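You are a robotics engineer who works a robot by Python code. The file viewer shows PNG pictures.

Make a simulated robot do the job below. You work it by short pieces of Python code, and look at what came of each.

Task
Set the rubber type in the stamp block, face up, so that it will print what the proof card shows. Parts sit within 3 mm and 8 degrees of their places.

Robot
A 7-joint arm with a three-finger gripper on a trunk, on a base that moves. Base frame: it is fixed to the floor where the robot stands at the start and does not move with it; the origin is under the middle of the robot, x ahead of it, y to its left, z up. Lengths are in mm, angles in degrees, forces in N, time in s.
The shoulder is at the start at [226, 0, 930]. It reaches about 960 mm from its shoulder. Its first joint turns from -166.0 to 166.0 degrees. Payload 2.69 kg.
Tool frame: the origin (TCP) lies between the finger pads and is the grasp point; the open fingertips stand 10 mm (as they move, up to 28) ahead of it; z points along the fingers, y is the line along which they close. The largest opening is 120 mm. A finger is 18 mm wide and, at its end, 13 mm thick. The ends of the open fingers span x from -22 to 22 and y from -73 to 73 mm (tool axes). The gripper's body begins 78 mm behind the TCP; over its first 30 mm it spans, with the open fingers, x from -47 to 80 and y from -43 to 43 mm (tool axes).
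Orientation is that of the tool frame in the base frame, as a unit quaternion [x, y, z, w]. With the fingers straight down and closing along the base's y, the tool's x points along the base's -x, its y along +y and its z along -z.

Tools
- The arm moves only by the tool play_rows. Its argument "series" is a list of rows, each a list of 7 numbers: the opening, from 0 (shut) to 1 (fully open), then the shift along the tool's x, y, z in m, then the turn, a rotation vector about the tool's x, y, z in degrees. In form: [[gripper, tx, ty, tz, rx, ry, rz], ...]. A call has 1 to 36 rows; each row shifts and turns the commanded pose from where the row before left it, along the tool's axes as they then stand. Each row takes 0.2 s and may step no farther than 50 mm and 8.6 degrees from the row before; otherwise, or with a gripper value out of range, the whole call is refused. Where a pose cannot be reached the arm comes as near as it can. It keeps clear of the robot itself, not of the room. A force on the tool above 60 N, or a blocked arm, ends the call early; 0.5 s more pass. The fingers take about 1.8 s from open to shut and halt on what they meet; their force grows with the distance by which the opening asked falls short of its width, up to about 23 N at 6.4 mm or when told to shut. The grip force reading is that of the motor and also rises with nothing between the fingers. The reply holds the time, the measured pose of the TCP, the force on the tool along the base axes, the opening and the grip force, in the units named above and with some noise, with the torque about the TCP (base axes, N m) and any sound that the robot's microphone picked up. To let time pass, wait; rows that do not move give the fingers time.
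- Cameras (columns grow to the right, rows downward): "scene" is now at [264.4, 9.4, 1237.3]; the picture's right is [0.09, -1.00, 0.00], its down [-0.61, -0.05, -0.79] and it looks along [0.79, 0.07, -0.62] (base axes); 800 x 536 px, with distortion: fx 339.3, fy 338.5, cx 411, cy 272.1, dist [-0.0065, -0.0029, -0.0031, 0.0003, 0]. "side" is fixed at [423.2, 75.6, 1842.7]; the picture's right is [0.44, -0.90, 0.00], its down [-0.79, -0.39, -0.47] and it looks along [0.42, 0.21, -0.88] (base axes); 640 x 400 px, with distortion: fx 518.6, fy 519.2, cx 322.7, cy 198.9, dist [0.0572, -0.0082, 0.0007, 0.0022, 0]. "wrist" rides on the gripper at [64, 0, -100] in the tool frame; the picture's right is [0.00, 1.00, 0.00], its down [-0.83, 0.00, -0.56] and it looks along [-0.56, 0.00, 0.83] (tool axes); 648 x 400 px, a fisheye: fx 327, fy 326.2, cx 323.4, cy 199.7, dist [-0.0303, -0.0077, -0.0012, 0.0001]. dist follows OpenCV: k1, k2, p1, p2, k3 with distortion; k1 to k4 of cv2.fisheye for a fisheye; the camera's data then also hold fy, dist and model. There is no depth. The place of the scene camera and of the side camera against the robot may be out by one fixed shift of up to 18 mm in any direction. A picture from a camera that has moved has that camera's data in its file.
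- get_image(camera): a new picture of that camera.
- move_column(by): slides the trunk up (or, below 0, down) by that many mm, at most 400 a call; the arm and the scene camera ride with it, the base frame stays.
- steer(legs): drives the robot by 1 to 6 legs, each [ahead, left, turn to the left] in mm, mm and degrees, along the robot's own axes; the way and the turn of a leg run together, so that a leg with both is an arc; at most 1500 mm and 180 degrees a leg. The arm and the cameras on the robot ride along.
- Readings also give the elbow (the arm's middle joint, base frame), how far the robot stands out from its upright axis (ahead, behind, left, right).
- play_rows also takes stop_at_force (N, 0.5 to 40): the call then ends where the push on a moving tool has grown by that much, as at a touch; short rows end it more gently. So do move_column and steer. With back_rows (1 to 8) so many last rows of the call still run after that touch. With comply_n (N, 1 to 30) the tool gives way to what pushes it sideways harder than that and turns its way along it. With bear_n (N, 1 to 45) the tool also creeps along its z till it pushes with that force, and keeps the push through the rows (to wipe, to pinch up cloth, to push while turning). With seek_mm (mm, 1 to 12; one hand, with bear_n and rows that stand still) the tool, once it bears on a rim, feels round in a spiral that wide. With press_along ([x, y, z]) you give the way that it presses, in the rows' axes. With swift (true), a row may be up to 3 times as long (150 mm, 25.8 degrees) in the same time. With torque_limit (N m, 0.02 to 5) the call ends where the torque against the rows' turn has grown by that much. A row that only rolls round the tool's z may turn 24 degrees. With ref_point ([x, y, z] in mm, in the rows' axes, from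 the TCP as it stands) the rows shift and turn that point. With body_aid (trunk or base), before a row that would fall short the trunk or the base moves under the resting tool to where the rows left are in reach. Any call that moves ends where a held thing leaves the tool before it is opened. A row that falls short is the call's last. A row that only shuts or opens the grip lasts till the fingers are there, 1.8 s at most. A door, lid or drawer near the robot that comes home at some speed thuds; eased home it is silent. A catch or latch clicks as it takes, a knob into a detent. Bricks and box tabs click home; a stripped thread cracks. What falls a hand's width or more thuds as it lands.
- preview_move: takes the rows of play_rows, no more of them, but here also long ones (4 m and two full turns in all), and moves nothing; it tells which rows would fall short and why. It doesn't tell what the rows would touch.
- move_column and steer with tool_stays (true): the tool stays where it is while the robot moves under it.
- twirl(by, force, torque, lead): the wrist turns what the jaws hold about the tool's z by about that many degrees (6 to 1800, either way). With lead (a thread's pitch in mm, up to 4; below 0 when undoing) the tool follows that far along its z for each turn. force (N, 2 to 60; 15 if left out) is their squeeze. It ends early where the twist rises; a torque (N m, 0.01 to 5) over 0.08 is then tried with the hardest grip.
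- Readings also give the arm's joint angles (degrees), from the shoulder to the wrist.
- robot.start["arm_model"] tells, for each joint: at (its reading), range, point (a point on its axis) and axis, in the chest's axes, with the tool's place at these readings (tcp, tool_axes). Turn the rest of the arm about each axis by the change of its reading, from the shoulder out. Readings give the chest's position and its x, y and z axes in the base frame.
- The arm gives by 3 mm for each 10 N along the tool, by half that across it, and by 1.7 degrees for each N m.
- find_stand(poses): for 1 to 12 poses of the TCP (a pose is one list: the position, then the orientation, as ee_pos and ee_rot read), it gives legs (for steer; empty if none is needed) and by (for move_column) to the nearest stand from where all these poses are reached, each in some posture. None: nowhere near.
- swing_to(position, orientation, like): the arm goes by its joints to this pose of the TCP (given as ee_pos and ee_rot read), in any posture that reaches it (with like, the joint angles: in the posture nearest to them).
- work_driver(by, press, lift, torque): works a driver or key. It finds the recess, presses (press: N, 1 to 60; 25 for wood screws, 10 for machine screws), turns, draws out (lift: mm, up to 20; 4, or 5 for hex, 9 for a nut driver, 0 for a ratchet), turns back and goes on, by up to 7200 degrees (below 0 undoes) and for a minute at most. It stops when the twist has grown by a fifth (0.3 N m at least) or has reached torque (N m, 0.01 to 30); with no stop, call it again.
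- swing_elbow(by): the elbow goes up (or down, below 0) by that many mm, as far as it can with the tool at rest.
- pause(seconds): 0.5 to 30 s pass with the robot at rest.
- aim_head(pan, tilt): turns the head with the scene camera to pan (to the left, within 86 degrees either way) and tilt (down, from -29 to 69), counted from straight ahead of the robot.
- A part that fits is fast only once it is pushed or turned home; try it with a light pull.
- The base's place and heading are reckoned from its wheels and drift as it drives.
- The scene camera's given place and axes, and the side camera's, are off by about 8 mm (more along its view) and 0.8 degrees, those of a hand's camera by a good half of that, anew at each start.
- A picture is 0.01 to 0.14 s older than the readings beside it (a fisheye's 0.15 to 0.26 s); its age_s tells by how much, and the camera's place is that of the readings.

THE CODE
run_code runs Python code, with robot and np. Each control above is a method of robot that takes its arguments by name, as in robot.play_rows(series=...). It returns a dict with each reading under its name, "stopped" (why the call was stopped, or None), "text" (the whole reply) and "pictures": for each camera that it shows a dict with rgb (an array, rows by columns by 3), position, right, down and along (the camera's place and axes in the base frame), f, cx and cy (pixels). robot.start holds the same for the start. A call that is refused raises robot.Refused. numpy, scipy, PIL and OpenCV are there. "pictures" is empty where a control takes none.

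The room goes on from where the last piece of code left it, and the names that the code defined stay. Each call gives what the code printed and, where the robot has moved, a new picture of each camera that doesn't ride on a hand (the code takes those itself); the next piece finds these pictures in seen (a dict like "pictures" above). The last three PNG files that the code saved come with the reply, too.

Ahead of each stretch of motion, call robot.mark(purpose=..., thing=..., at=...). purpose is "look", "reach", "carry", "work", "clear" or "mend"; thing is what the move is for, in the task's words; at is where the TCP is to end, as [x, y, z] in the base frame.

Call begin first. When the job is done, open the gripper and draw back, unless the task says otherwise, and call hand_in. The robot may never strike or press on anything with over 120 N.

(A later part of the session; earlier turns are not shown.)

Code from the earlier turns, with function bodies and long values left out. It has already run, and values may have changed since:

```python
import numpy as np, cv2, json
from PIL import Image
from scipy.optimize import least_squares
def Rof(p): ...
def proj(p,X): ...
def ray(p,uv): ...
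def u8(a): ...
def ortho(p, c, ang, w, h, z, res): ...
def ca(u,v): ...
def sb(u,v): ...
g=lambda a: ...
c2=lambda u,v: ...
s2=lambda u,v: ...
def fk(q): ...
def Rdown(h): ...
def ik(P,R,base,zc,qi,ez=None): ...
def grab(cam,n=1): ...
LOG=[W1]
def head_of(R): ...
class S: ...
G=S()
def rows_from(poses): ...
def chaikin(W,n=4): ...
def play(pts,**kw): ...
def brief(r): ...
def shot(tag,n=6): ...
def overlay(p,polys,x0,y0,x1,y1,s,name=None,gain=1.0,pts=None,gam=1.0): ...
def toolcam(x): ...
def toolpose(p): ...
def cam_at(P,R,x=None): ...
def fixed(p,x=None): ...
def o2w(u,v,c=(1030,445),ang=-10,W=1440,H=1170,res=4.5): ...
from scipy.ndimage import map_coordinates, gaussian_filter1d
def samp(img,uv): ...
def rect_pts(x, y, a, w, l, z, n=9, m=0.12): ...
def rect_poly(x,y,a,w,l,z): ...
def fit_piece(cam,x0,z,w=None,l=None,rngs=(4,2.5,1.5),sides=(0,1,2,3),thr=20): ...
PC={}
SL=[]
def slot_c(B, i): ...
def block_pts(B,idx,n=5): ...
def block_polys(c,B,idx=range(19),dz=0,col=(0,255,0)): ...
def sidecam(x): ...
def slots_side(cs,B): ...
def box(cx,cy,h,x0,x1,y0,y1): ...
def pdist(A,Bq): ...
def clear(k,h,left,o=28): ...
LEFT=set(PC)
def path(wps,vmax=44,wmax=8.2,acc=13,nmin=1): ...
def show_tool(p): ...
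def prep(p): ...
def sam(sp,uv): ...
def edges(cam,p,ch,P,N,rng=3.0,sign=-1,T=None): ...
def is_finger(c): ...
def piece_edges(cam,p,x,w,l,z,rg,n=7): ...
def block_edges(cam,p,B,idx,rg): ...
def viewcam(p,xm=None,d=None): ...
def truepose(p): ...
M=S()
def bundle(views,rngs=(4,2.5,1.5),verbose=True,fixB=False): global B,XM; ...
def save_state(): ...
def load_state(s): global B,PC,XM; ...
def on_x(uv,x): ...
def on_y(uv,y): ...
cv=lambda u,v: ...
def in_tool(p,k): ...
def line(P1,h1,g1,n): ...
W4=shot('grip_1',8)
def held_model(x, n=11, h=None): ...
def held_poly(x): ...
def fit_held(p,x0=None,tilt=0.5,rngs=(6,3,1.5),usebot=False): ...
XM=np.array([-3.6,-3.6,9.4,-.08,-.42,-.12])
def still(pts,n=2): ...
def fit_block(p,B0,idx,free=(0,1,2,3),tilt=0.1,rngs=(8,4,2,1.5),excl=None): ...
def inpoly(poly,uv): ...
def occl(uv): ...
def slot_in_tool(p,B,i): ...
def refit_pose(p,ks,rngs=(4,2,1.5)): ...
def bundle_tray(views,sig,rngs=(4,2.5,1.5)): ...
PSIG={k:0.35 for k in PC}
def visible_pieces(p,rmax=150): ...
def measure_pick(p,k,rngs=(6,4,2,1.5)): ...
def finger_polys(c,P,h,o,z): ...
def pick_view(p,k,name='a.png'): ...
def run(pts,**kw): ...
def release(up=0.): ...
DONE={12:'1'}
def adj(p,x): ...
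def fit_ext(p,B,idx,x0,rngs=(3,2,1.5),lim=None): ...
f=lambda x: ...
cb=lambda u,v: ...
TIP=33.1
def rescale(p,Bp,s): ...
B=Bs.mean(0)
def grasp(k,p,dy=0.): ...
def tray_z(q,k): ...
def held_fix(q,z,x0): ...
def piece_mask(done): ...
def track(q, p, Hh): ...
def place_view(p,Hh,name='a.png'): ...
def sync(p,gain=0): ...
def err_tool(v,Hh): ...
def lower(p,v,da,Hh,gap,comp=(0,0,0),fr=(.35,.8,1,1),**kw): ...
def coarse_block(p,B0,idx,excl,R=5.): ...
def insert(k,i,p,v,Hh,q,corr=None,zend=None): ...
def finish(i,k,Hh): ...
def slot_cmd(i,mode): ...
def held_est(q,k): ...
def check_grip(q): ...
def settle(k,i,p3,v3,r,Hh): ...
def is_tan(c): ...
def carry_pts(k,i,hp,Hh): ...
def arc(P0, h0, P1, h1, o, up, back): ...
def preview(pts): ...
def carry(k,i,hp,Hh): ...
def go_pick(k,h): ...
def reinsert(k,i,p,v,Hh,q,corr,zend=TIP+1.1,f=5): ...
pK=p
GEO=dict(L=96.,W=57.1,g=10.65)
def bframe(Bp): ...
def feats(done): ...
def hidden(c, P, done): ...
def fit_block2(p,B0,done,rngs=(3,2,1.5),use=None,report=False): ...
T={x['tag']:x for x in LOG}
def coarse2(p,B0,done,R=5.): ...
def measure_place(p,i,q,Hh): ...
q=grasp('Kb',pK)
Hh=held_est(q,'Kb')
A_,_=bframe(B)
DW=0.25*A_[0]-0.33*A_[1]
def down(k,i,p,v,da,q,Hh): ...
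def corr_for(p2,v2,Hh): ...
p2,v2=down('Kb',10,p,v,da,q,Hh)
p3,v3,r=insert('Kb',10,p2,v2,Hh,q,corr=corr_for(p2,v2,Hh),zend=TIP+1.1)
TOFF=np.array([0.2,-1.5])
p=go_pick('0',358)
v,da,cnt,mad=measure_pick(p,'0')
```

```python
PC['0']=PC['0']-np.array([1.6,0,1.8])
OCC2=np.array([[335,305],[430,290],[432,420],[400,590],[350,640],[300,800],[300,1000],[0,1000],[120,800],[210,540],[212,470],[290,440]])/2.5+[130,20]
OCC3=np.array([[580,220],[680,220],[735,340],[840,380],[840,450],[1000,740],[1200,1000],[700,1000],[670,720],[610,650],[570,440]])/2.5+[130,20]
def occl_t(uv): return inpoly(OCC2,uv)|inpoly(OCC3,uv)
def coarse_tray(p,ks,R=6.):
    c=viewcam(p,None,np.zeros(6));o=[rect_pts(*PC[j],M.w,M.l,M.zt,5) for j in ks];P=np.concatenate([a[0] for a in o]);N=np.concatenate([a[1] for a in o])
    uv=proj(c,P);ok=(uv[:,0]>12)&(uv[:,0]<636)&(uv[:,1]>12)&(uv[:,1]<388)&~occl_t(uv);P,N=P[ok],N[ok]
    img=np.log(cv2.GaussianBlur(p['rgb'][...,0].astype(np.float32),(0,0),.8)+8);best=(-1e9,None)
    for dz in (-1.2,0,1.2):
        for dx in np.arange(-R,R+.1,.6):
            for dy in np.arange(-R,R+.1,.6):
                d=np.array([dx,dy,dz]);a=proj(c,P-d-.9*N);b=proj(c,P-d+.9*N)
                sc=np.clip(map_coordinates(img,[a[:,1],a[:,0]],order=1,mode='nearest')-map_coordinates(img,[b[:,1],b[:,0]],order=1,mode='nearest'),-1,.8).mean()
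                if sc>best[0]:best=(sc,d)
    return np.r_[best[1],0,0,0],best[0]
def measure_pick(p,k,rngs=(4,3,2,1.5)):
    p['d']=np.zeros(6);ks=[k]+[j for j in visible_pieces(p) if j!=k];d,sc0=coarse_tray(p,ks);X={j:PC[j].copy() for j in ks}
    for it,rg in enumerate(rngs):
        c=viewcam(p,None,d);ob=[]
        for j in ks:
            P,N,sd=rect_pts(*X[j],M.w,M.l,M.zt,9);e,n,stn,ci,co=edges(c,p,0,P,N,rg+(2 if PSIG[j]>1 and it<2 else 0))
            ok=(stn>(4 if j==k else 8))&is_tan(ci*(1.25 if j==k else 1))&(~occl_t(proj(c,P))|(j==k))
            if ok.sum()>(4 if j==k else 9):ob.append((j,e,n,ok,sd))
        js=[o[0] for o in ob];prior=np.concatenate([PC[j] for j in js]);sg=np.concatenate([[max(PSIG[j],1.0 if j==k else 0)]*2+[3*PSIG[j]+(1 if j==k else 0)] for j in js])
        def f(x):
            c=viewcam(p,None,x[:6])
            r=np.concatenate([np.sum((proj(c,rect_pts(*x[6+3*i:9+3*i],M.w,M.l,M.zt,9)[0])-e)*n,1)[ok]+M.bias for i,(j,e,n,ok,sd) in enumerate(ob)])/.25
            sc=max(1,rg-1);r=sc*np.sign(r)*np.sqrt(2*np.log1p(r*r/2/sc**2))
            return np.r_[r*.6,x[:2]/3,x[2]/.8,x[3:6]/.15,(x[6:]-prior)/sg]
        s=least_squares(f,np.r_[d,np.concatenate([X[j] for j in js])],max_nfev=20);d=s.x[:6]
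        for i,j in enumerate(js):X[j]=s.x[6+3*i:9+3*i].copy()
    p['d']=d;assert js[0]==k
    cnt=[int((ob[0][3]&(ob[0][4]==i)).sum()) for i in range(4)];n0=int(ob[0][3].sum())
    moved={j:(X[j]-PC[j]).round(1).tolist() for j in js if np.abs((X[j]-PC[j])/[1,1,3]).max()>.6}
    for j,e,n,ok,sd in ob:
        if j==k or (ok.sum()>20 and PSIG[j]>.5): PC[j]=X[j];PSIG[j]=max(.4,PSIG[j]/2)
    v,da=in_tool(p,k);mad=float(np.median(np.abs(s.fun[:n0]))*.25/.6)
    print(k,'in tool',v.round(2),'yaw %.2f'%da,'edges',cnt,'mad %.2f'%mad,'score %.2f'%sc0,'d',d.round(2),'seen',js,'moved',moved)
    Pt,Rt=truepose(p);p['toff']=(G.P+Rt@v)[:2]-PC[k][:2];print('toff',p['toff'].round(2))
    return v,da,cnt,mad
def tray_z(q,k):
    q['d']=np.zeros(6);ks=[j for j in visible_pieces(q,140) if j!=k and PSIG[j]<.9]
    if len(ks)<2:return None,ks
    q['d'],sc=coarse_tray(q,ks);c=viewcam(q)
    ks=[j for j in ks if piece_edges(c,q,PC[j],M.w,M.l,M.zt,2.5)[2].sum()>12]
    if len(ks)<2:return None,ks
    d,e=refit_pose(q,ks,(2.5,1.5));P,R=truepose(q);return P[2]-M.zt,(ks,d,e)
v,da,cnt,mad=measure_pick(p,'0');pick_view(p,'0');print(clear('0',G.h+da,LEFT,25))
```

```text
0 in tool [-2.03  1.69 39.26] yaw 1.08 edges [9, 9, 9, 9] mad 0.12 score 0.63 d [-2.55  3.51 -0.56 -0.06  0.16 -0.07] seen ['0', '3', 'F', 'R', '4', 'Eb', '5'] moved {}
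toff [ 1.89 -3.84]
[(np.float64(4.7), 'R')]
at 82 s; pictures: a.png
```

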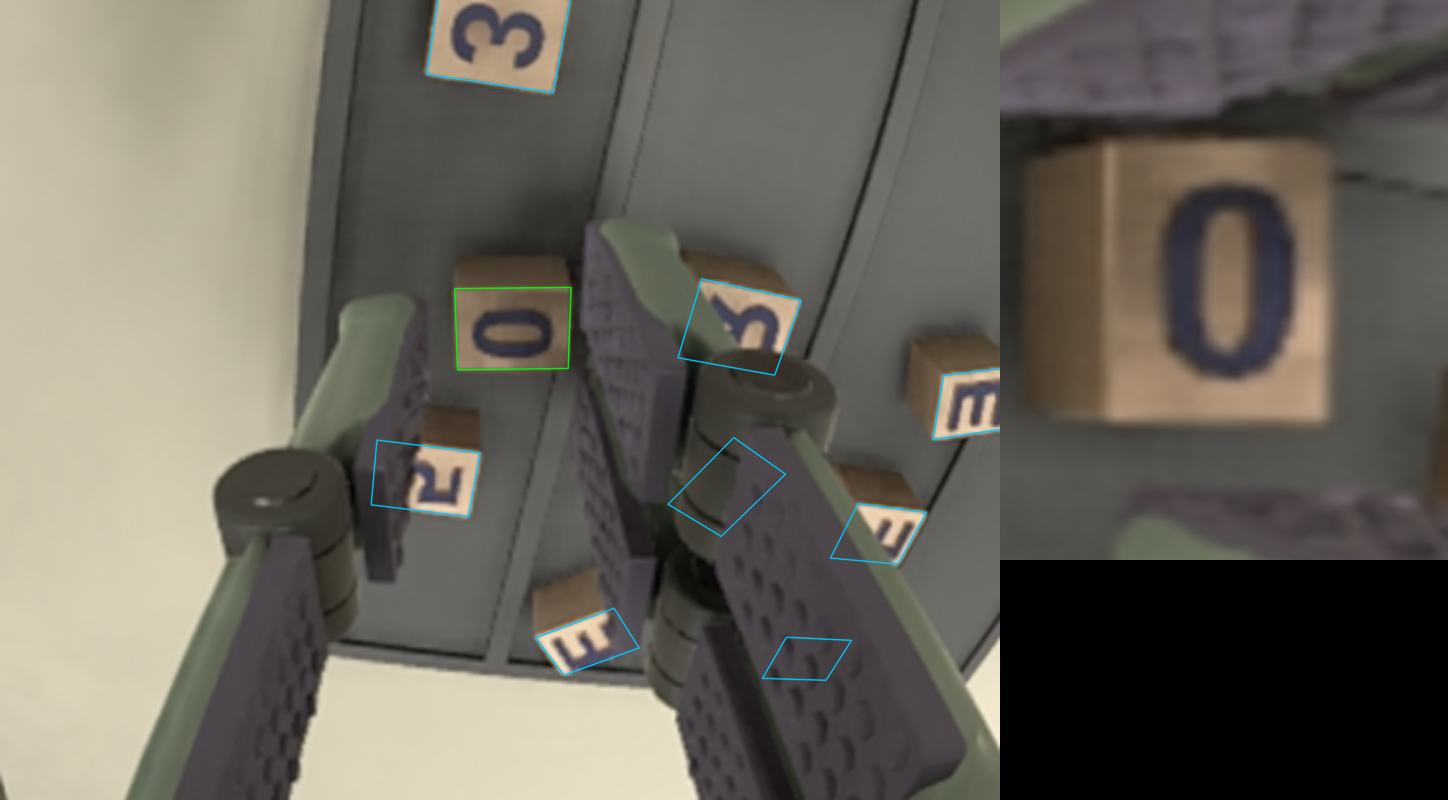

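```python
TD=[((1037,452),210,(.7,-1.7)),((992,440),163,(1.8,-.9)),((917,330),187,(3.1,1.0)),((1081,389),410,(.9,-3.3)),((941,407),358,(1.9,-3.85))]
def toff_model(xy,h):
    def rowsA(xy,h):
        R=Rdown(h);d=(np.array(xy)-[1000,420])/100
        return np.array([[1,0,R[0,0],R[0,1],d[0],-d[1]],[0,1,R[1,0],R[1,1],d[1],d[0]]])
    A=np.vstack([rowsA(a,b) for a,b,c in TD]+[np.eye(6)*.15]);y=np.r_[np.concatenate([c for a,b,c in TD]),np.zeros(6)]
    return rowsA(xy,h)@np.linalg.lstsq(A,y,rcond=None)[0]
print([(toff_model(a,b)-c).round(1) for a,b,c in TD])
def approach(k,h):
    global TOFF
    TOFF=toff_model(PC[k][:2],h)
    p=go_pick(k,h);v,da,cnt,mad=measure_pick(p,k);pick_view(p,k);TD.append((PC[k][:2].copy(),G.h,p['toff']))
    print('room',clear(k,G.h+da,LEFT,25));return p
def take(k,i,hp,p,dy=0.):
    global q,Hh,p2,v2
    assert SL[i][2]==k[0] and i not in DONE
    # the face must end upright: piece's up turned by the hand's turn
    v,da=in_tool(p,k);hpp=hp+((B[3]-hp+90)%180-90);up=(PC[k][2]+hpp-(G.h+da)-B[3]+180)%360-180;assert abs(up)<3,up
    q=grasp(k,p,dy);check_grip(q);Hh=held_est(q,k);print(Hh.round(2))
    ph=carry(k,i,hp,Hh);v,da,e,n,tr=measure_place(ph,i,q,Hh);er=err_tool(v,Hh);print('err',er.round(2))
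    assert np.linalg.norm(er)<5.5 and abs(da)<1.5 and abs(tr[0][0])<.8 and abs(tr[0][1])<.8 and tr[1]>.85,'hover'
    p2,v2=down(k,i,ph,v,da,q,Hh);print('corr',corr_for(p2,v2,Hh).round(2))
    place_view(p2,Hh,'b.png')
def put(k,i):
    global p3,v3,r
    p3,v3,r=insert(k,i,p2,v2,Hh,q,corr=corr_for(p2,v2,Hh),zend=TIP+1.1);place_view(p3,Hh,'b.png')
    settle(k,i,p3,v3,r,Hh)
take('0',11,336,p)
```

```text
[array([-0.4,  0.3]), array([ 0.5, -0.4]), array([-0.2, -0.1]), array([0. , 0.1]), array([0.1, 0.2])]
t 83.5 pos [942.5, 404.5, 791.3] h 359.19 tilt [0. 0.] F [0.1, 0.0, 0.4] T [0.0, -0.01, 0.01] w 20.6 gf 13.8 q [-45.6, 100.0, 82.8, 109.3, 78.1, 93.3, -125.3] elb [632.3, 592.4, 999.9] trunk [-507.0, 106.0]  
    ['mean force: [-0.26, 0.23, 0.45]']
held [ 1.2  -0.13 21.91 -0.   -0.    0.42] 0.159 [11, 11, 11, 11] [(-1.04, 7), (-2.77, 0)]
z by size 21.91 by tray 23.059853336731862 (['3', 'R', 'Ec', 'Eb'], array([-0.93,  3.86, -0.46, -0.11,  0.14, -0.04]), 0.14)
[ 0.9  -0.11 22.49 -0.   -0.    0.42]
13 rows; every row is in reach
t 86.6 pos [821.4, 79.3, 827.7] h 337.00 tilt [-0.41  0.  ] F [-1.0, 0.8, 1.3] T [0.03, 0.0, -0.03] w 19.7 gf 12.7 q [-10.6, 112.6, 78.3, 126.0, 64.6, 85.7, -155.3] elb [779.6, 438.9, 1075.7] trunk [-507.0, 106.0]  
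    ['mean force: [-0.24, -0.47, -0.42]']
block [805.24  49.46 776.23 -23.38] score 0.86 tilt [ 0.15 -0.02] mad 0.192 [66, 128] slot [-1.78 -1.25 52.33] yaw -0.47 slip (array([-0.08,  0.  , -0.08, -0.04]), 0.96)
err [-2.22 -1.14]
t 87.9 pos [819.7, 78.9, 816.3] h 336.58 tilt [-0.51 -0.06] F [-0.9, -0.1, 0.0] T [0.0, -0.02, 0.01] w 19.7 gf 13.2 q [-10.2, 112.1, 79.6, 126.9, 65.8, 84.7, -155.5] elb [782.0, 440.4, 1073.3] trunk [-507.0, 106.0]  
    ['mean force: [-0.17, -0.2, 0.05]']
block [806.06  48.98 777.03 -23.36] score 0.86 tilt [ 0.28 -0.09] mad 0.169 [59, 122] slot [-0.43  0.01 40.98] yaw 0.10 slip (array([-0.05,  0.  ,  0.03, -0.04]), 0.97)
err [-0.88  0.12] realised [-1.35 -1.26 11.36]
corr [-0.63  0.45]
at 88 s; pictures: scene, side, b.png
```

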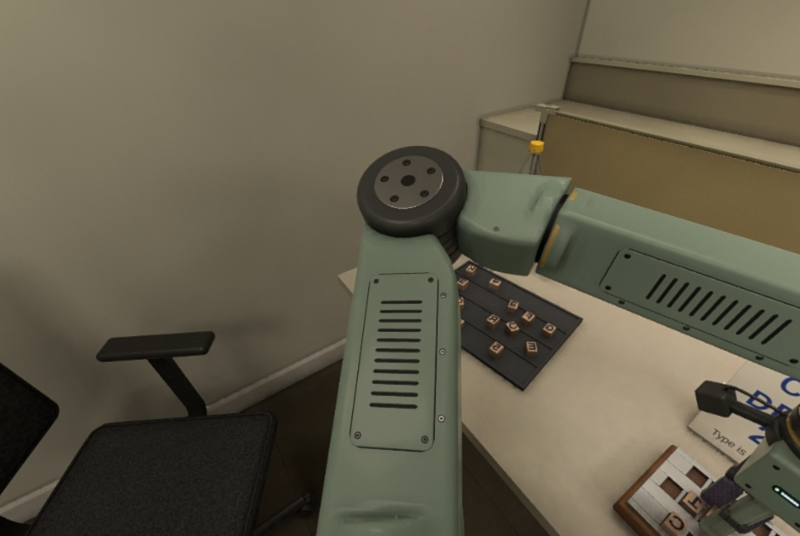

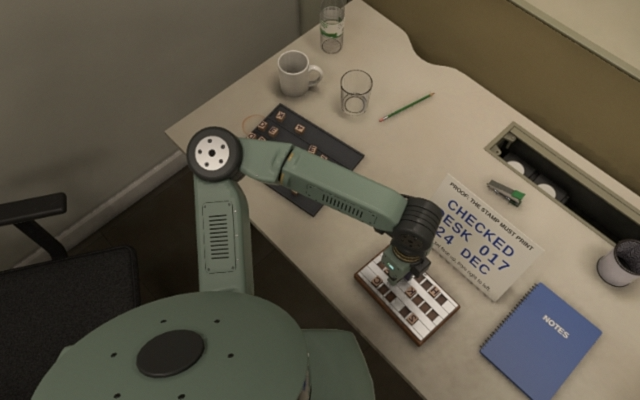

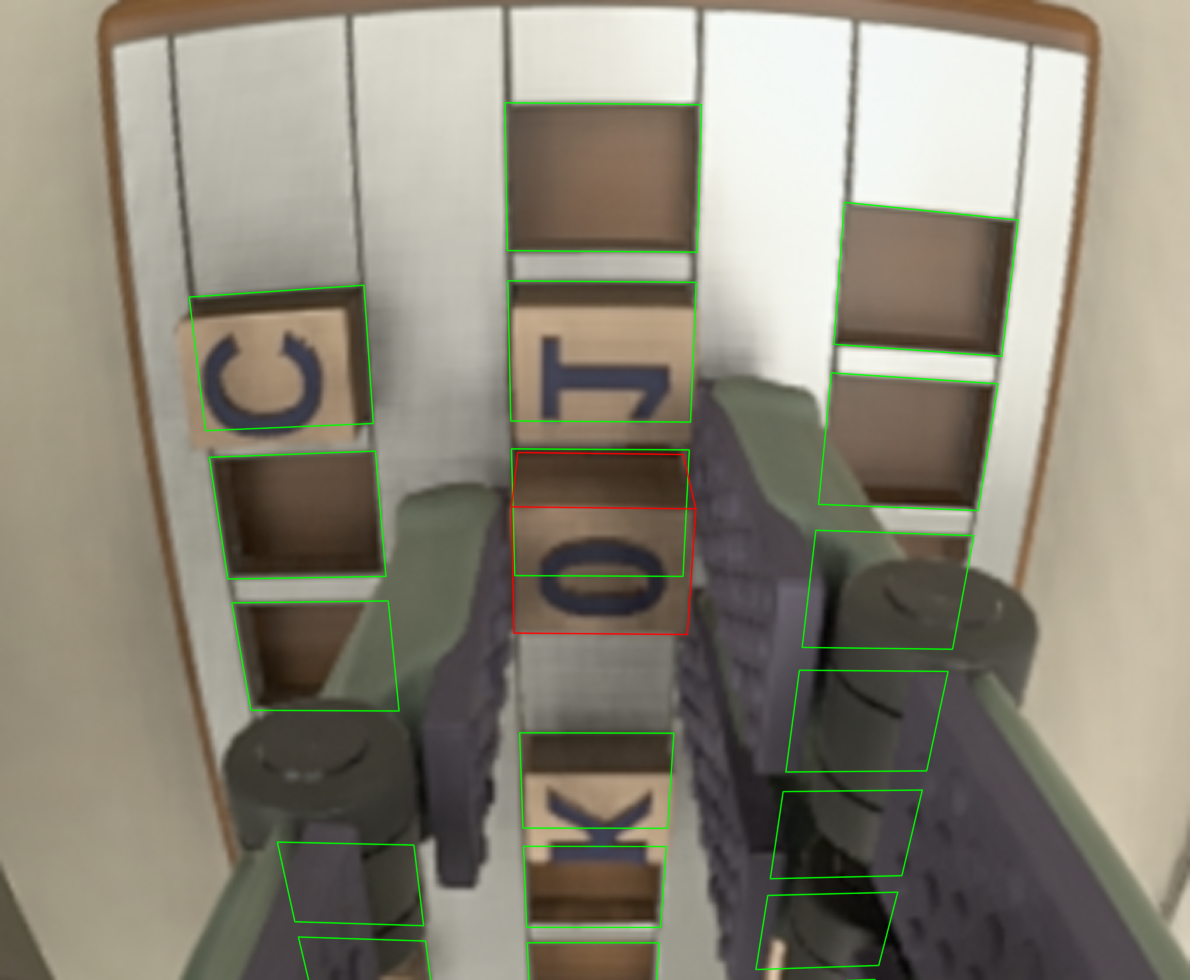

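```python
def sil(q,Hh):
    # picture rows of the lower near edge and the far top edge
    tc=toolcam(XM);P,N,T_,sd=held_model(Hh);out=[]
    for s_ in (4,1):
        b=sd==s_;e,n,st,_,_=edges(tc,q,0,P[b],N[b],2.5,-1,T_[b]);ok=st>3;out.append(np.median(e[ok]-.2*n[ok],0))
    return out
def x_sil(q,Hh,z):
    tc=toolcam(XM);a,b=sil(q,Hh);o=tc['position'];da,db=ray(tc,a)[0],ray(tc,b)[0]
    return (o+da*(z+M.h-o[2])/da[2])[0]-8,(o+db*(z-o[2])/db[2])[0]+8
T={x['tag']:x for x in LOG};W4['H']=np.array([-.05,-.07,19.1,0,0,-.6])
for tag,tz,used in (('grip_1',18.85,-.05),('grip_2',22.38,-.58),('grip_H',None,-.08),('grip_Cc',22.87,.14),('grip_Kb',22.68,1.05),('grip_0',23.06,.9)):
    g_=T[tag]
    if tz is None: tz=tray_z(g_,'H')[0]
    print(tag,'size z %.2f tray z %.2f'%(g_['H'][2],tz),'x used',used,'x by lower edge, far edge',np.round(x_sil(g_,g_['H'],tz),2))
```

```text
grip_1 size z 19.10 tray z 18.85 x used -0.05 x by lower edge, far edge [-0.21  0.02]
grip_2 size z 21.97 tray z 22.38 x used -0.58 x by lower edge, far edge [-0.96 -0.81]
grip_H size z 22.59 tray z 22.53 x used -0.08 x by lower edge, far edge [-0.43 -0.27]
grip_Cc size z 23.18 tray z 22.87 x used 0.14 x by lower edge, far edge [0.02 0.23]
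grip_Kb size z 22.10 tray z 22.68 x used 1.05 x by lower edge, far edge [0.83 0.87]
grip_0 size z 21.91 tray z 23.06 x used 0.9 x by lower edge, far edge [0.16 0.46]
at 88 s; pictures: none, as the robot has not moved
```

```python
def held_est(q,k):
    tz,info=tray_z(q,k);Hh=q['H']
    z=Hh[2]+.25 if tz is None or abs(tz-Hh[2])>1.8 else .35*Hh[2]+.65*tz
    xs=x_sil(q,Hh,z);Hn=held_fix(q,z,Hh)
    print('z by size %.2f by tray'%Hh[2],tz,'x by fit %.2f, by outline'%Hn[0],np.round(xs,2))
    if abs(xs[0]-xs[1])<.6 and abs(np.mean(xs)-Hn[0])<.7:Hn[0]=np.mean(xs)
    else:Hn[0]-=.15
    return Hn
XOFF=np.array([-0.37,-0.12])
Hh=held_est(q,'0');print(Hh.round(2),corr_for(p2,v2,Hh))
put('0',11)
p=approach('Eb',367)
```

```text
z by size 21.91 by tray 23.059853336731862 x by fit 0.81, by outline [0.32 0.7 ]
[ 0.51 -0.11 22.66 -0.   -0.    0.42] [-0.31939988  0.56593297]
t 89.4 pos [819.1, 78.7, 814.6] h 336.58 tilt [-0.57  0.04] F [0.0, 0.2, -0.8] T [0.03, -0.02, 0.01] w 19.7 gf 13.4 q [-10.0, 112.0, 80.1, 126.9, 66.1, 84.4, -155.6] elb [783.0, 437.8, 1069.6] trunk [-507.0, 106.0] STOP stopped in row 5: the force on the tool changed by as much as was asked; the commanded pose now lies on the row's line, as far along as the tool got
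    ["stopped in row 5: the force on the tool changed by as much as was asked; the commanded pose now lies on the row's line, as far along as the tool got"]
block [804.69  49.69 776.97 -23.45] score 0.86 tilt [ 0.14 -0.01] mad 0.179 [57, 122] slot [-0.   -0.59 37.63] yaw -0.04 slip (array([-0.05, -0.01,  0.04, -0.02]), 0.97)
err [-0.14 -0.36] realised [-0.43  0.6   3.34] cmd [-0.32  0.57  6.78] depth in slot 1.0
Traceback (most recent call last):
  File "code59", line 12, in <module>
    put('0',11)
    ~~~^^^^^^^^
  File "code57", line 28, in put
    settle(k,i,p3,v3,r,Hh)
    ~~~~~~^^^^^^^^^^^^^^^^
  File "code45", line 4, in settle
    assert dep>3.2 and not r['stopped'],'not in'
           ^^^^^^^^^^^^^^^^^^^^^^^^^^^^
AssertionError: not in
at 89 s; pictures: scene, side, b.png
```

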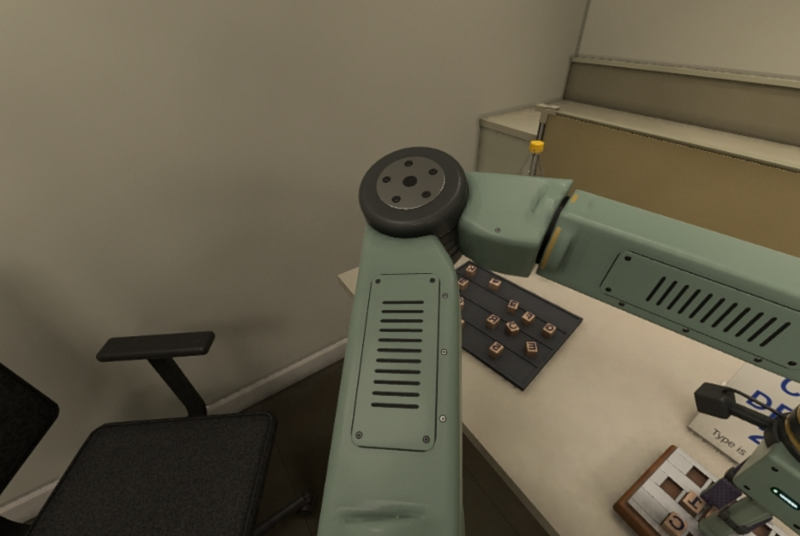

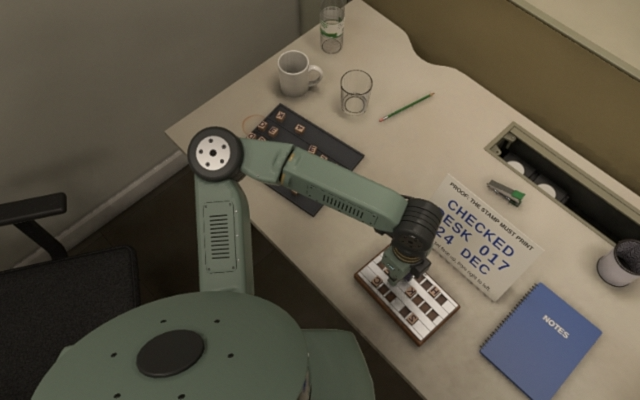

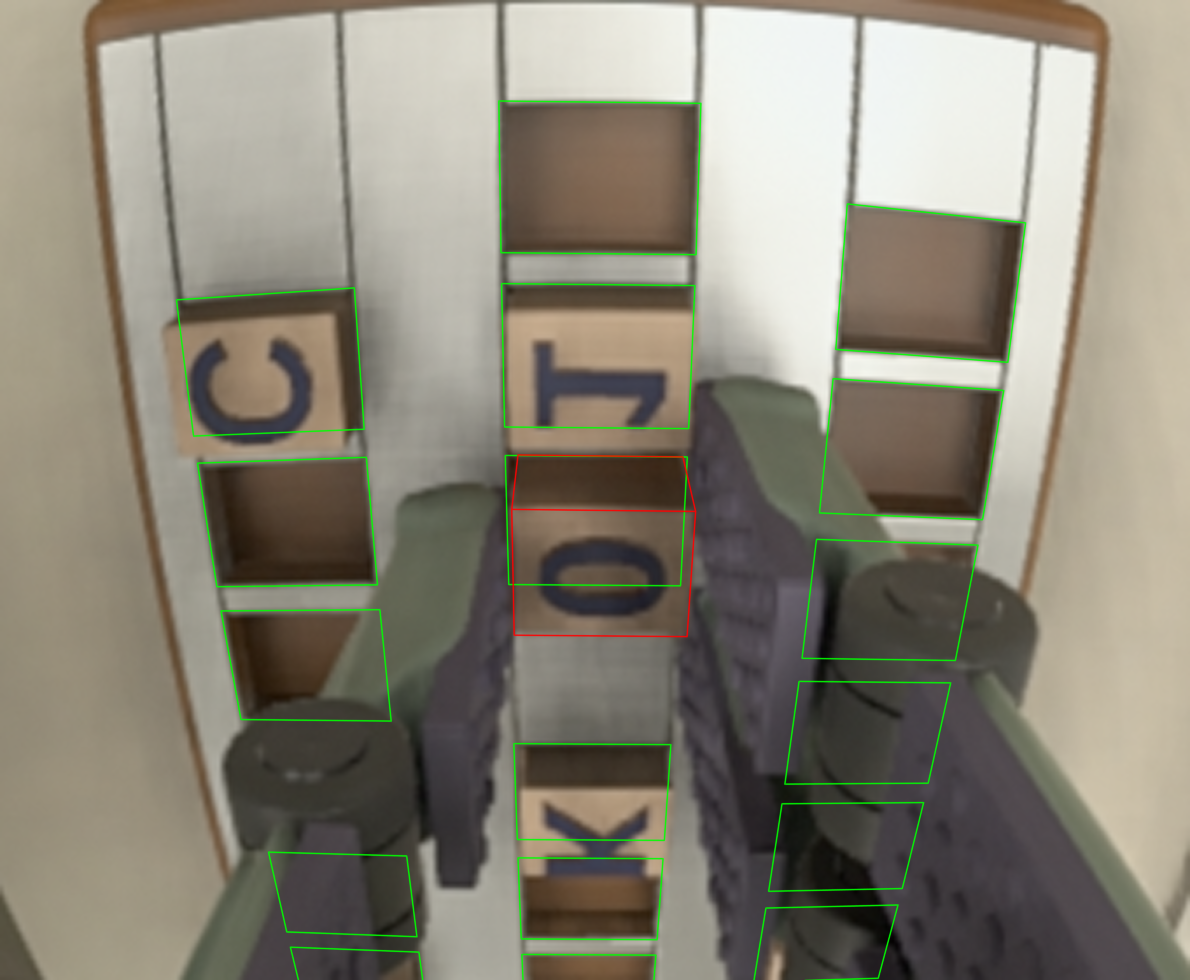

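```python
XOFF=np.array([-0.03,-0.08])
pa=p3
p3,v3,r=reinsert('0',11,p3,v3,Hh,q,(-.65,-.6))
ims=[overlay(x_,[],280,105,390,200,7,gam=.7,gain=1.3) for x_ in (pa,p3)];Image.fromarray(np.hstack(ims)).save('a.png')
```

```text
t 91.0 pos [818.7, 77.4, 809.4] h 336.59 tilt [-0.41  0.  ] F [0.0, 0.6, 0.5] T [0.01, 0.0, 0.01] w 19.7 gf 13.3 q [-9.9, 111.9, 80.6, 127.2, 66.5, 84.0, -155.8] elb [784.4, 438.7, 1073.3] trunk [-507.0, 106.0]  
    ['mean force: [-0.16, 0.44, 0.09]']
block [806.65  50.48 777.   -23.44] score 0.88 tilt [ 0.24 -0.  ] mad 0.167 [55, 119] slot [ 0.65 -0.06 34.28] yaw 0.01 slip (array([-0.06, -0.02,  1.06, -0.02]), 0.98)
err [0.17 0.12] realised [-0.65 -0.53  3.35] cmd [-0.65 -0.6   3.43] depth in slot 4.4
at 91 s; pictures: scene, side, a.png
```

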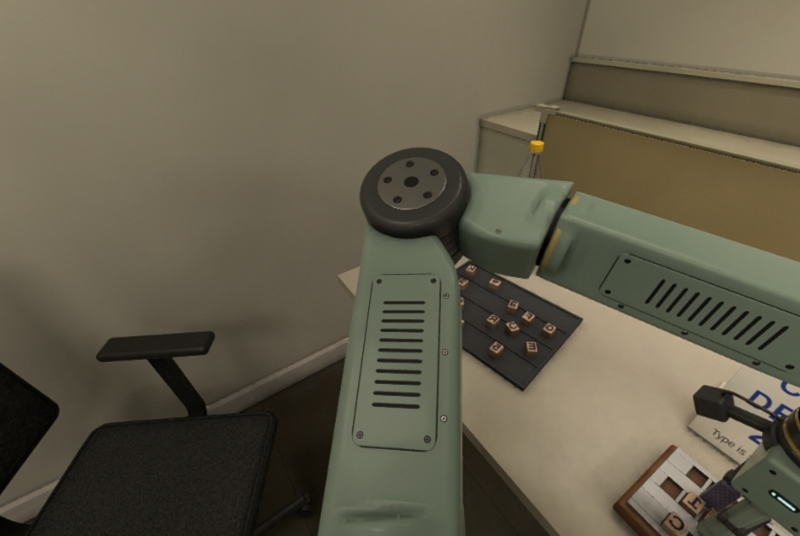

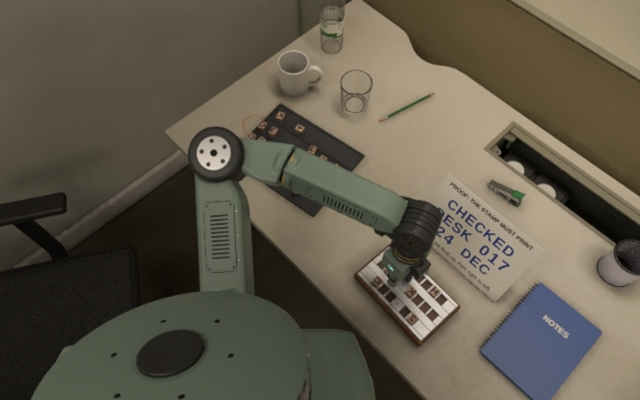

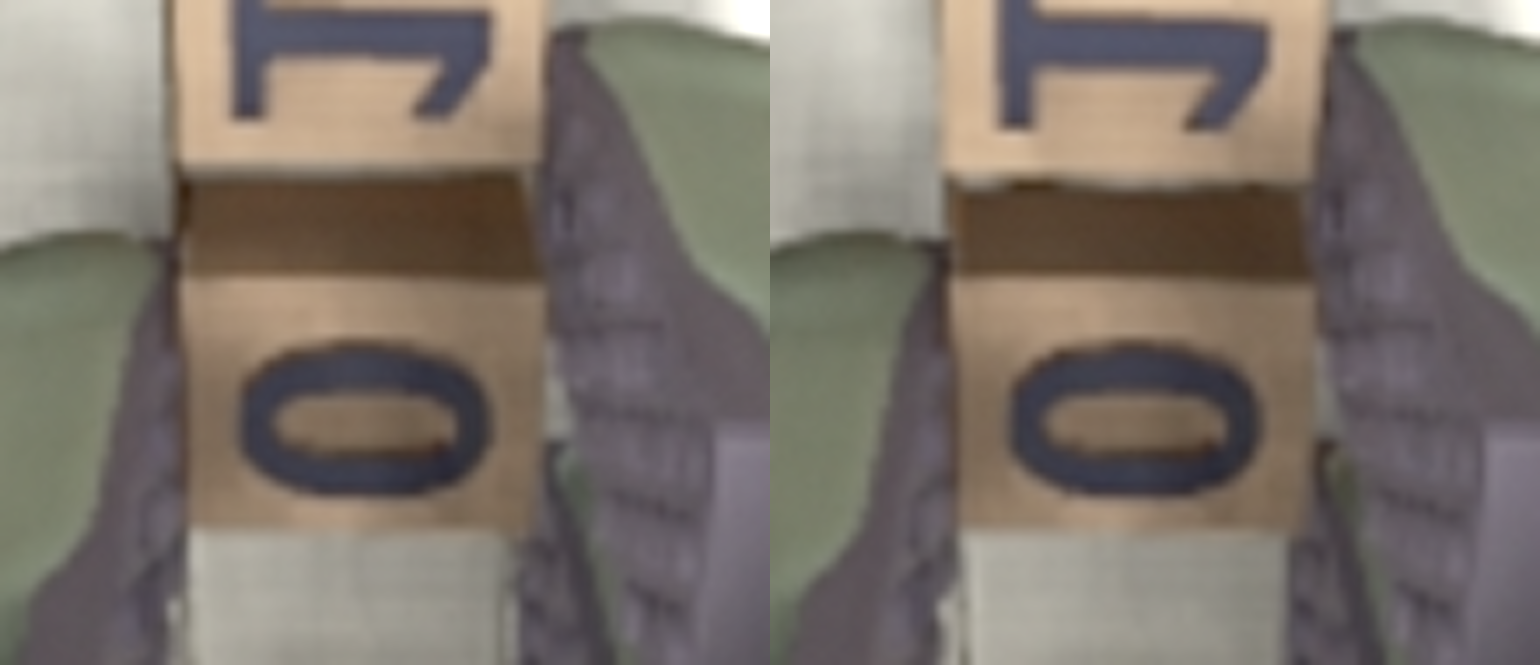

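```python
XOFF=np.array([0.0,-0.08])
settle('0',11,p3,v3,r,Hh)
p=approach('Eb',367)
```

```text
t 91.5 pos [818.7, 77.4, 809.4] h 336.58 tilt [-0.51 -0.06] F [-0.2, -0.9, -1.5] T [-0.04, -0.01, -0.01] w 24.4 gf 0.1 q [-9.9, 111.9, 80.6, 127.2, 66.5, 84.0, -155.8] elb [784.4, 438.7, 1073.3] trunk [-507.0, 106.0]  
    ['mean force: [-0.16, 0.0, 0.14]']
14 rows; every row is in reach
t 94.8 pos [1041.2, 389.7, 807.0] h 6.89 tilt [-0.09  0.08] F [0.3, 0.8, 0.1] T [-0.01, -0.01, 0.0] w 24.4 gf 0.1 q [-30.2, 102.4, 86.1, 88.2, 77.6, 94.3, -127.3] elb [717.0, 539.9, 1009.0] trunk [-507.0, 106.0]  
    ['mean force: [0.04, -0.3, 0.21]']
Eb in tool [ 0.36  0.19 39.36] yaw 0.08 edges [9, 8, 9, 8] mad 0.20 score 0.66 d [ 0.45  2.03  0.16 -0.01  0.12  0.  ] seen ['Eb', 'F', 'R', 'Ec', '4', '5', 'Cb'] moved {}
toff [ 0.58 -3.49]
room []
at 95 s; pictures: scene, side, a.png
```

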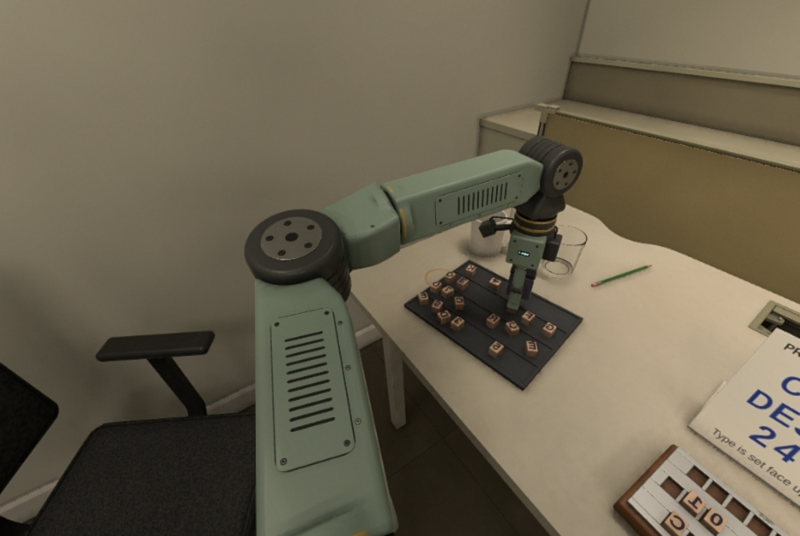

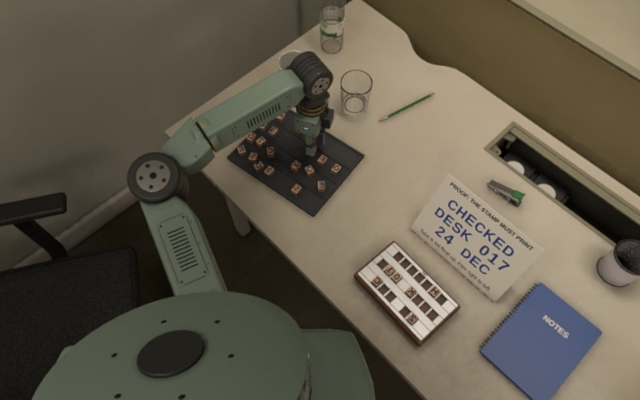

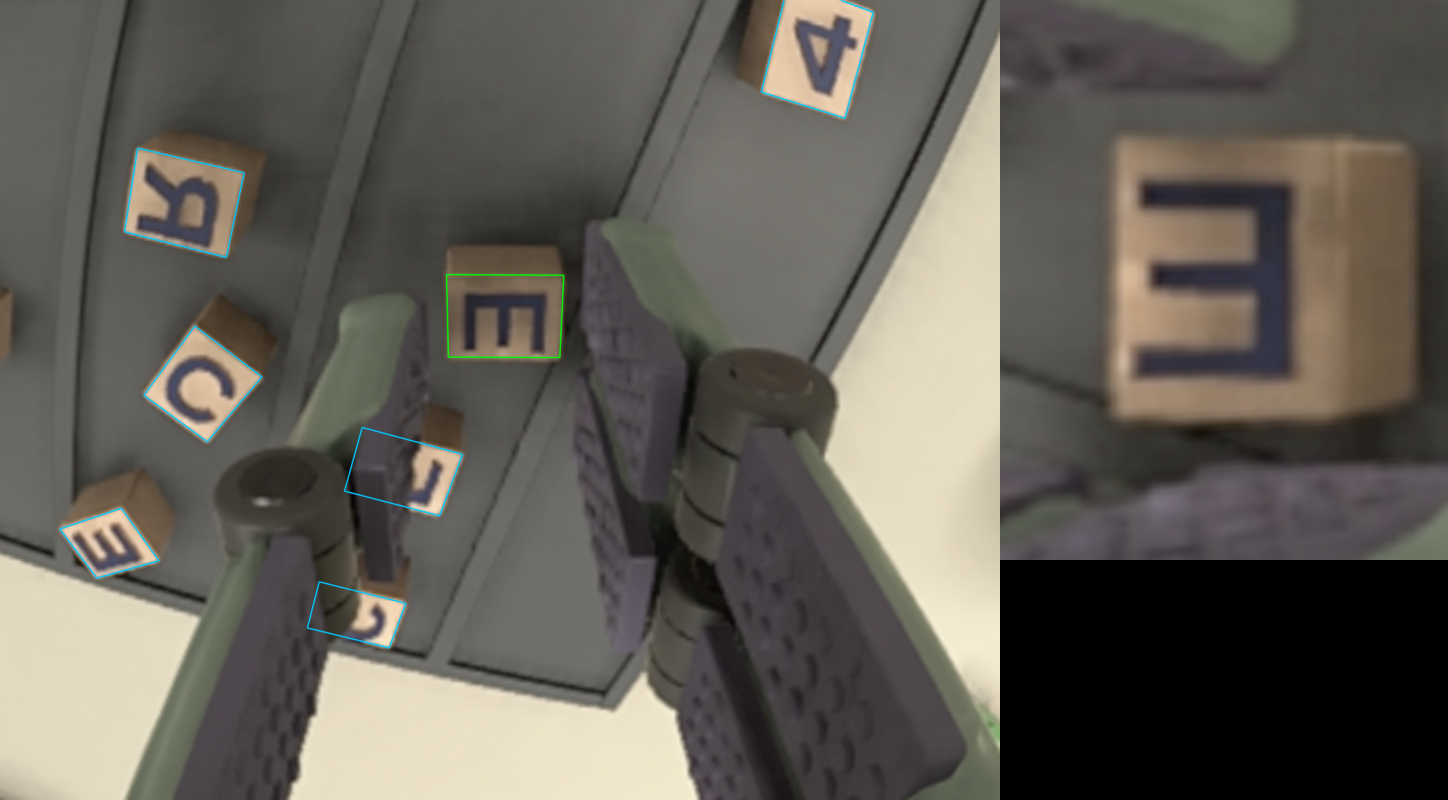

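```python
take('Eb',17,156,p)
_=overlay(q,[(proj(toolcam(XM),held_poly(Hh)),(255,0,0))],280,110,390,200,8,'a.png',gam=.7)
```

```text
t 96.8 pos [1039.9, 388.2, 789.8] h 6.89 tilt [-0.09  0.08] F [0.3, 0.2, -0.3] T [0.02, 0.03, 0.0] w 20.0 gf 13.0 q [-30.4, 101.3, 87.2, 89.1, 78.7, 93.0, -127.5] elb [715.8, 541.3, 1000.6] trunk [-507.0, 106.0]  
    ['mean force: [0.03, -0.02, -0.09]']
held [ 0.45 -0.19 21.46 -0.   -0.    0.67] 0.144 [11, 11, 11, 8] [(-0.81, 15), (1.15, 1)]
z by size 21.46 by tray 22.1689246931669 x by fit 0.21, by outline [-0.19  0.16]
[-0.01 -0.18 21.92 -0.   -0.    0.67]
32 rows; every row is in reach
t 103.7 pos [787.6, 97.4, 826.4] h 156.90 tilt [-0.32  0.06] F [1.0, -0.2, 0.0] T [0.01, 0.0, 0.02] w 20.0 gf 13.5 q [-11.2, 101.8, 71.1, 132.8, 68.2, 95.2, 16.9] elb [791.3, 453.3, 1014.6] trunk [-507.0, 106.0]  
    ['mean force: [-0.02, -0.05, 0.03]']
block [808.03  51.26 776.21 -23.35] score 0.70 tilt [ 0.01 -0.02] mad 0.192 [80, 140] slot [ 0.84  1.16 51.28] yaw -0.45 slip (array([ 0.01,  0.04, -0.19,  0.03]), 0.95)
err [0.86 1.41]
t 105.0 pos [785.8, 96.5, 818.5] h 156.49 tilt [-0.19 -0.13] F [0.6, -0.1, -0.1] T [0.01, 0.0, -0.01] w 20.0 gf 13.3 q [-11.1, 101.2, 72.4, 133.6, 69.5, 94.5, 16.9] elb [797.0, 456.4, 1009.6] trunk [-507.0, 106.0]  
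    ['mean force: [0.26, -0.09, 0.35]']
block [807.07  51.56 776.07 -23.45] score 0.69 tilt [ 0.  -0.3] mad 0.169 [80, 134] slot [-0.28  0.61 41.49] yaw -0.01 slip (array([0.01, 0.01, 0.03, 0.01]), 0.96)
err [-0.27  0.86] realised [1.12 0.55 9.79]
corr [-0.52  0.53]
at 105 s; pictures: scene, side, b.png, a.png
```

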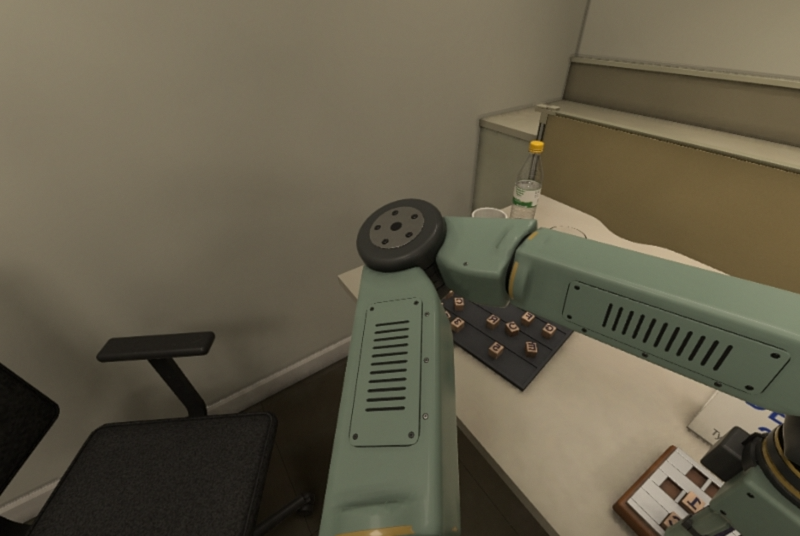

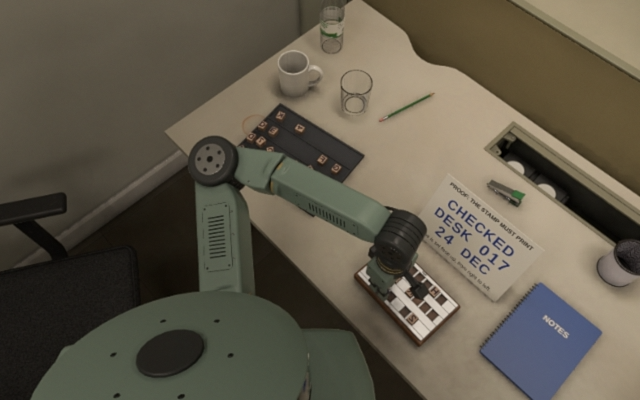

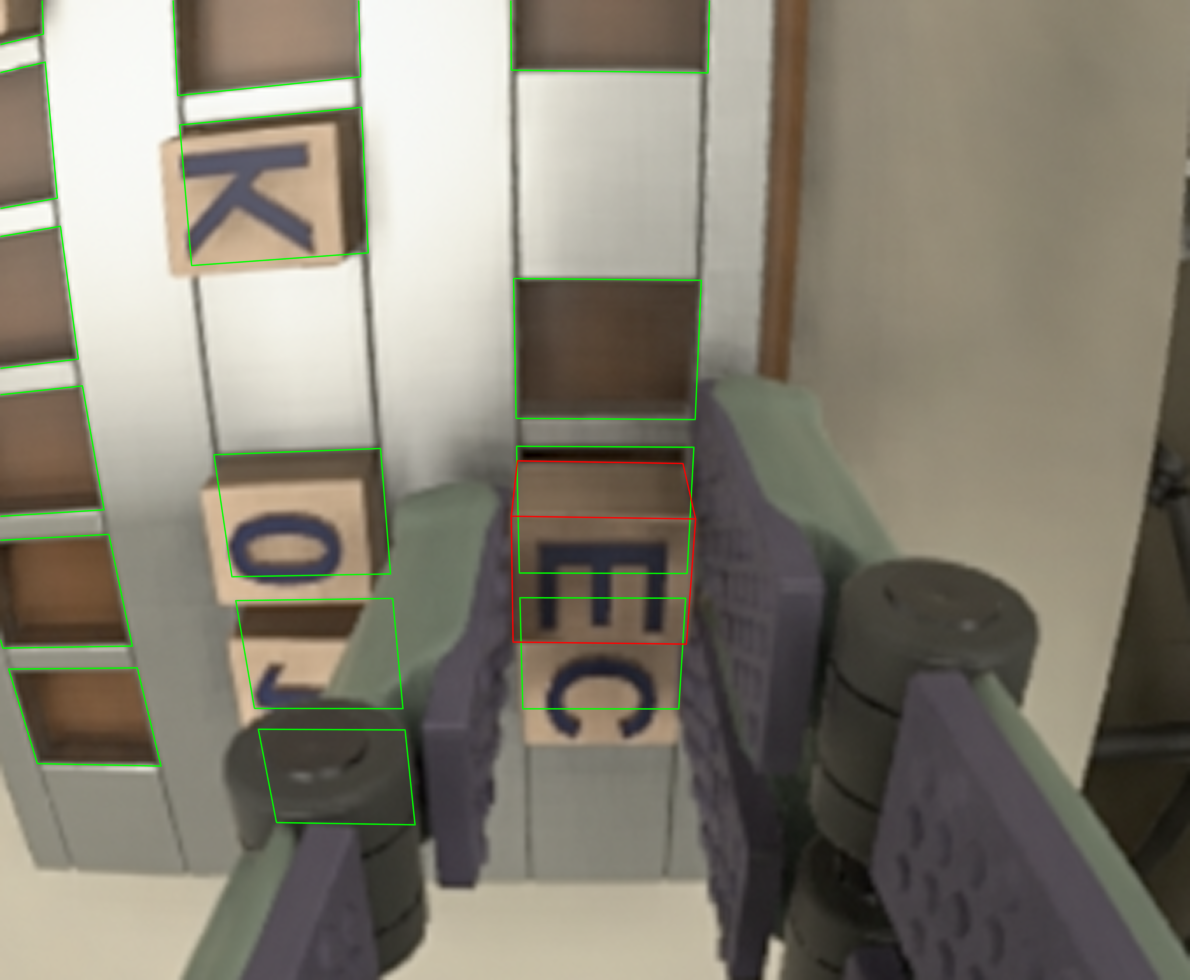

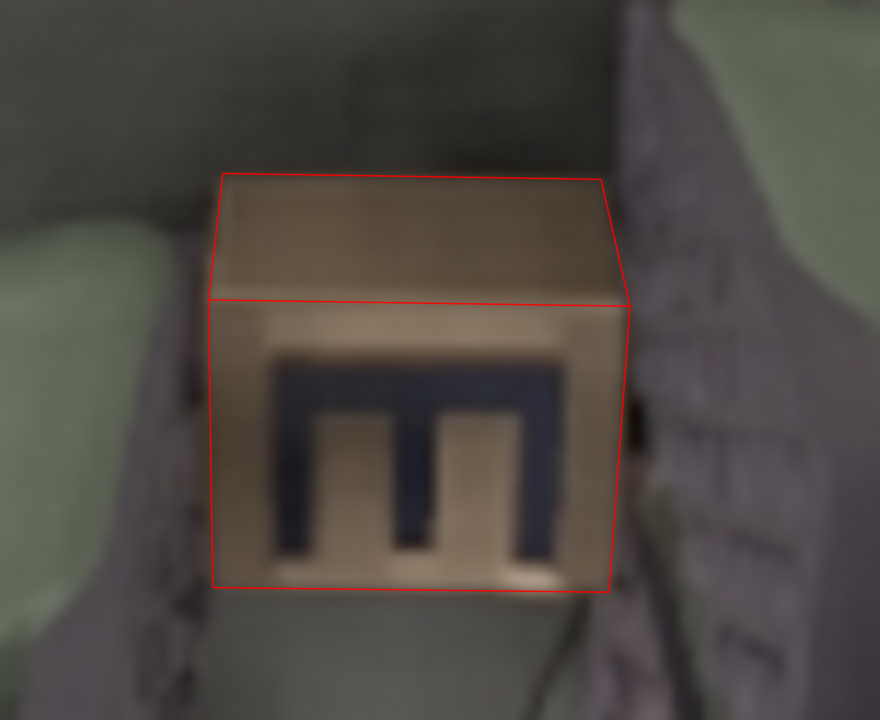

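```python
DW=0.15*A_[0]-0.2*A_[1]
Hh[1]=-.1;print(corr_for(p2,v2,Hh))
put('Eb',17)
p=approach('Ec',207)
```

```text
[-0.41878171  0.58706671]
t 106.6 pos [784.7, 97.2, 812.1] h 156.59 tilt [-0.19 -0.13] F [0.6, -0.4, -2.0] T [-0.01, -0.04, 0.04] w 20.0 gf 13.4 q [-11.2, 100.9, 73.0, 134.0, 70.0, 94.1, 16.8] elb [795.0, 456.7, 1009.0] trunk [-508.0, 105.0] STOP stopped in row 5: the force on the tool changed by as much as was asked; the commanded pose now lies on the row's line, as far along as the tool got
    ["stopped in row 5: the force on the tool changed by as much as was asked; the commanded pose now lies on the row's line, as far along as the tool got"]
block [807.7   51.56 776.38 -23.48] score 0.68 tilt [-0.08 -0.11] mad 0.193 [75, 134] slot [-0.16 -0.45 37.09] yaw -0.04 slip (array([ 0.01,  0.01, -0.  ,  0.03]), 0.97)
err [-0.14 -0.27] realised [-0.13  1.06  4.4 ] cmd [-0.42  0.59  7.29] depth in slot 0.8
Traceback (most recent call last):
  File "code63", line 4, in <module>
    put('Eb',17)
    ~~~^^^^^^^^^
  File "code57", line 28, in put
    settle(k,i,p3,v3,r,Hh)
    ~~~~~~^^^^^^^^^^^^^^^^
  File "code45", line 4, in settle
    assert dep>3.2 and not r['stopped'],'not in'
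           ^^^^^^^^^^^^^^^^^^^^^^^^^^^^
AssertionError: not in
at 107 s; pictures: scene, side, b.png
```

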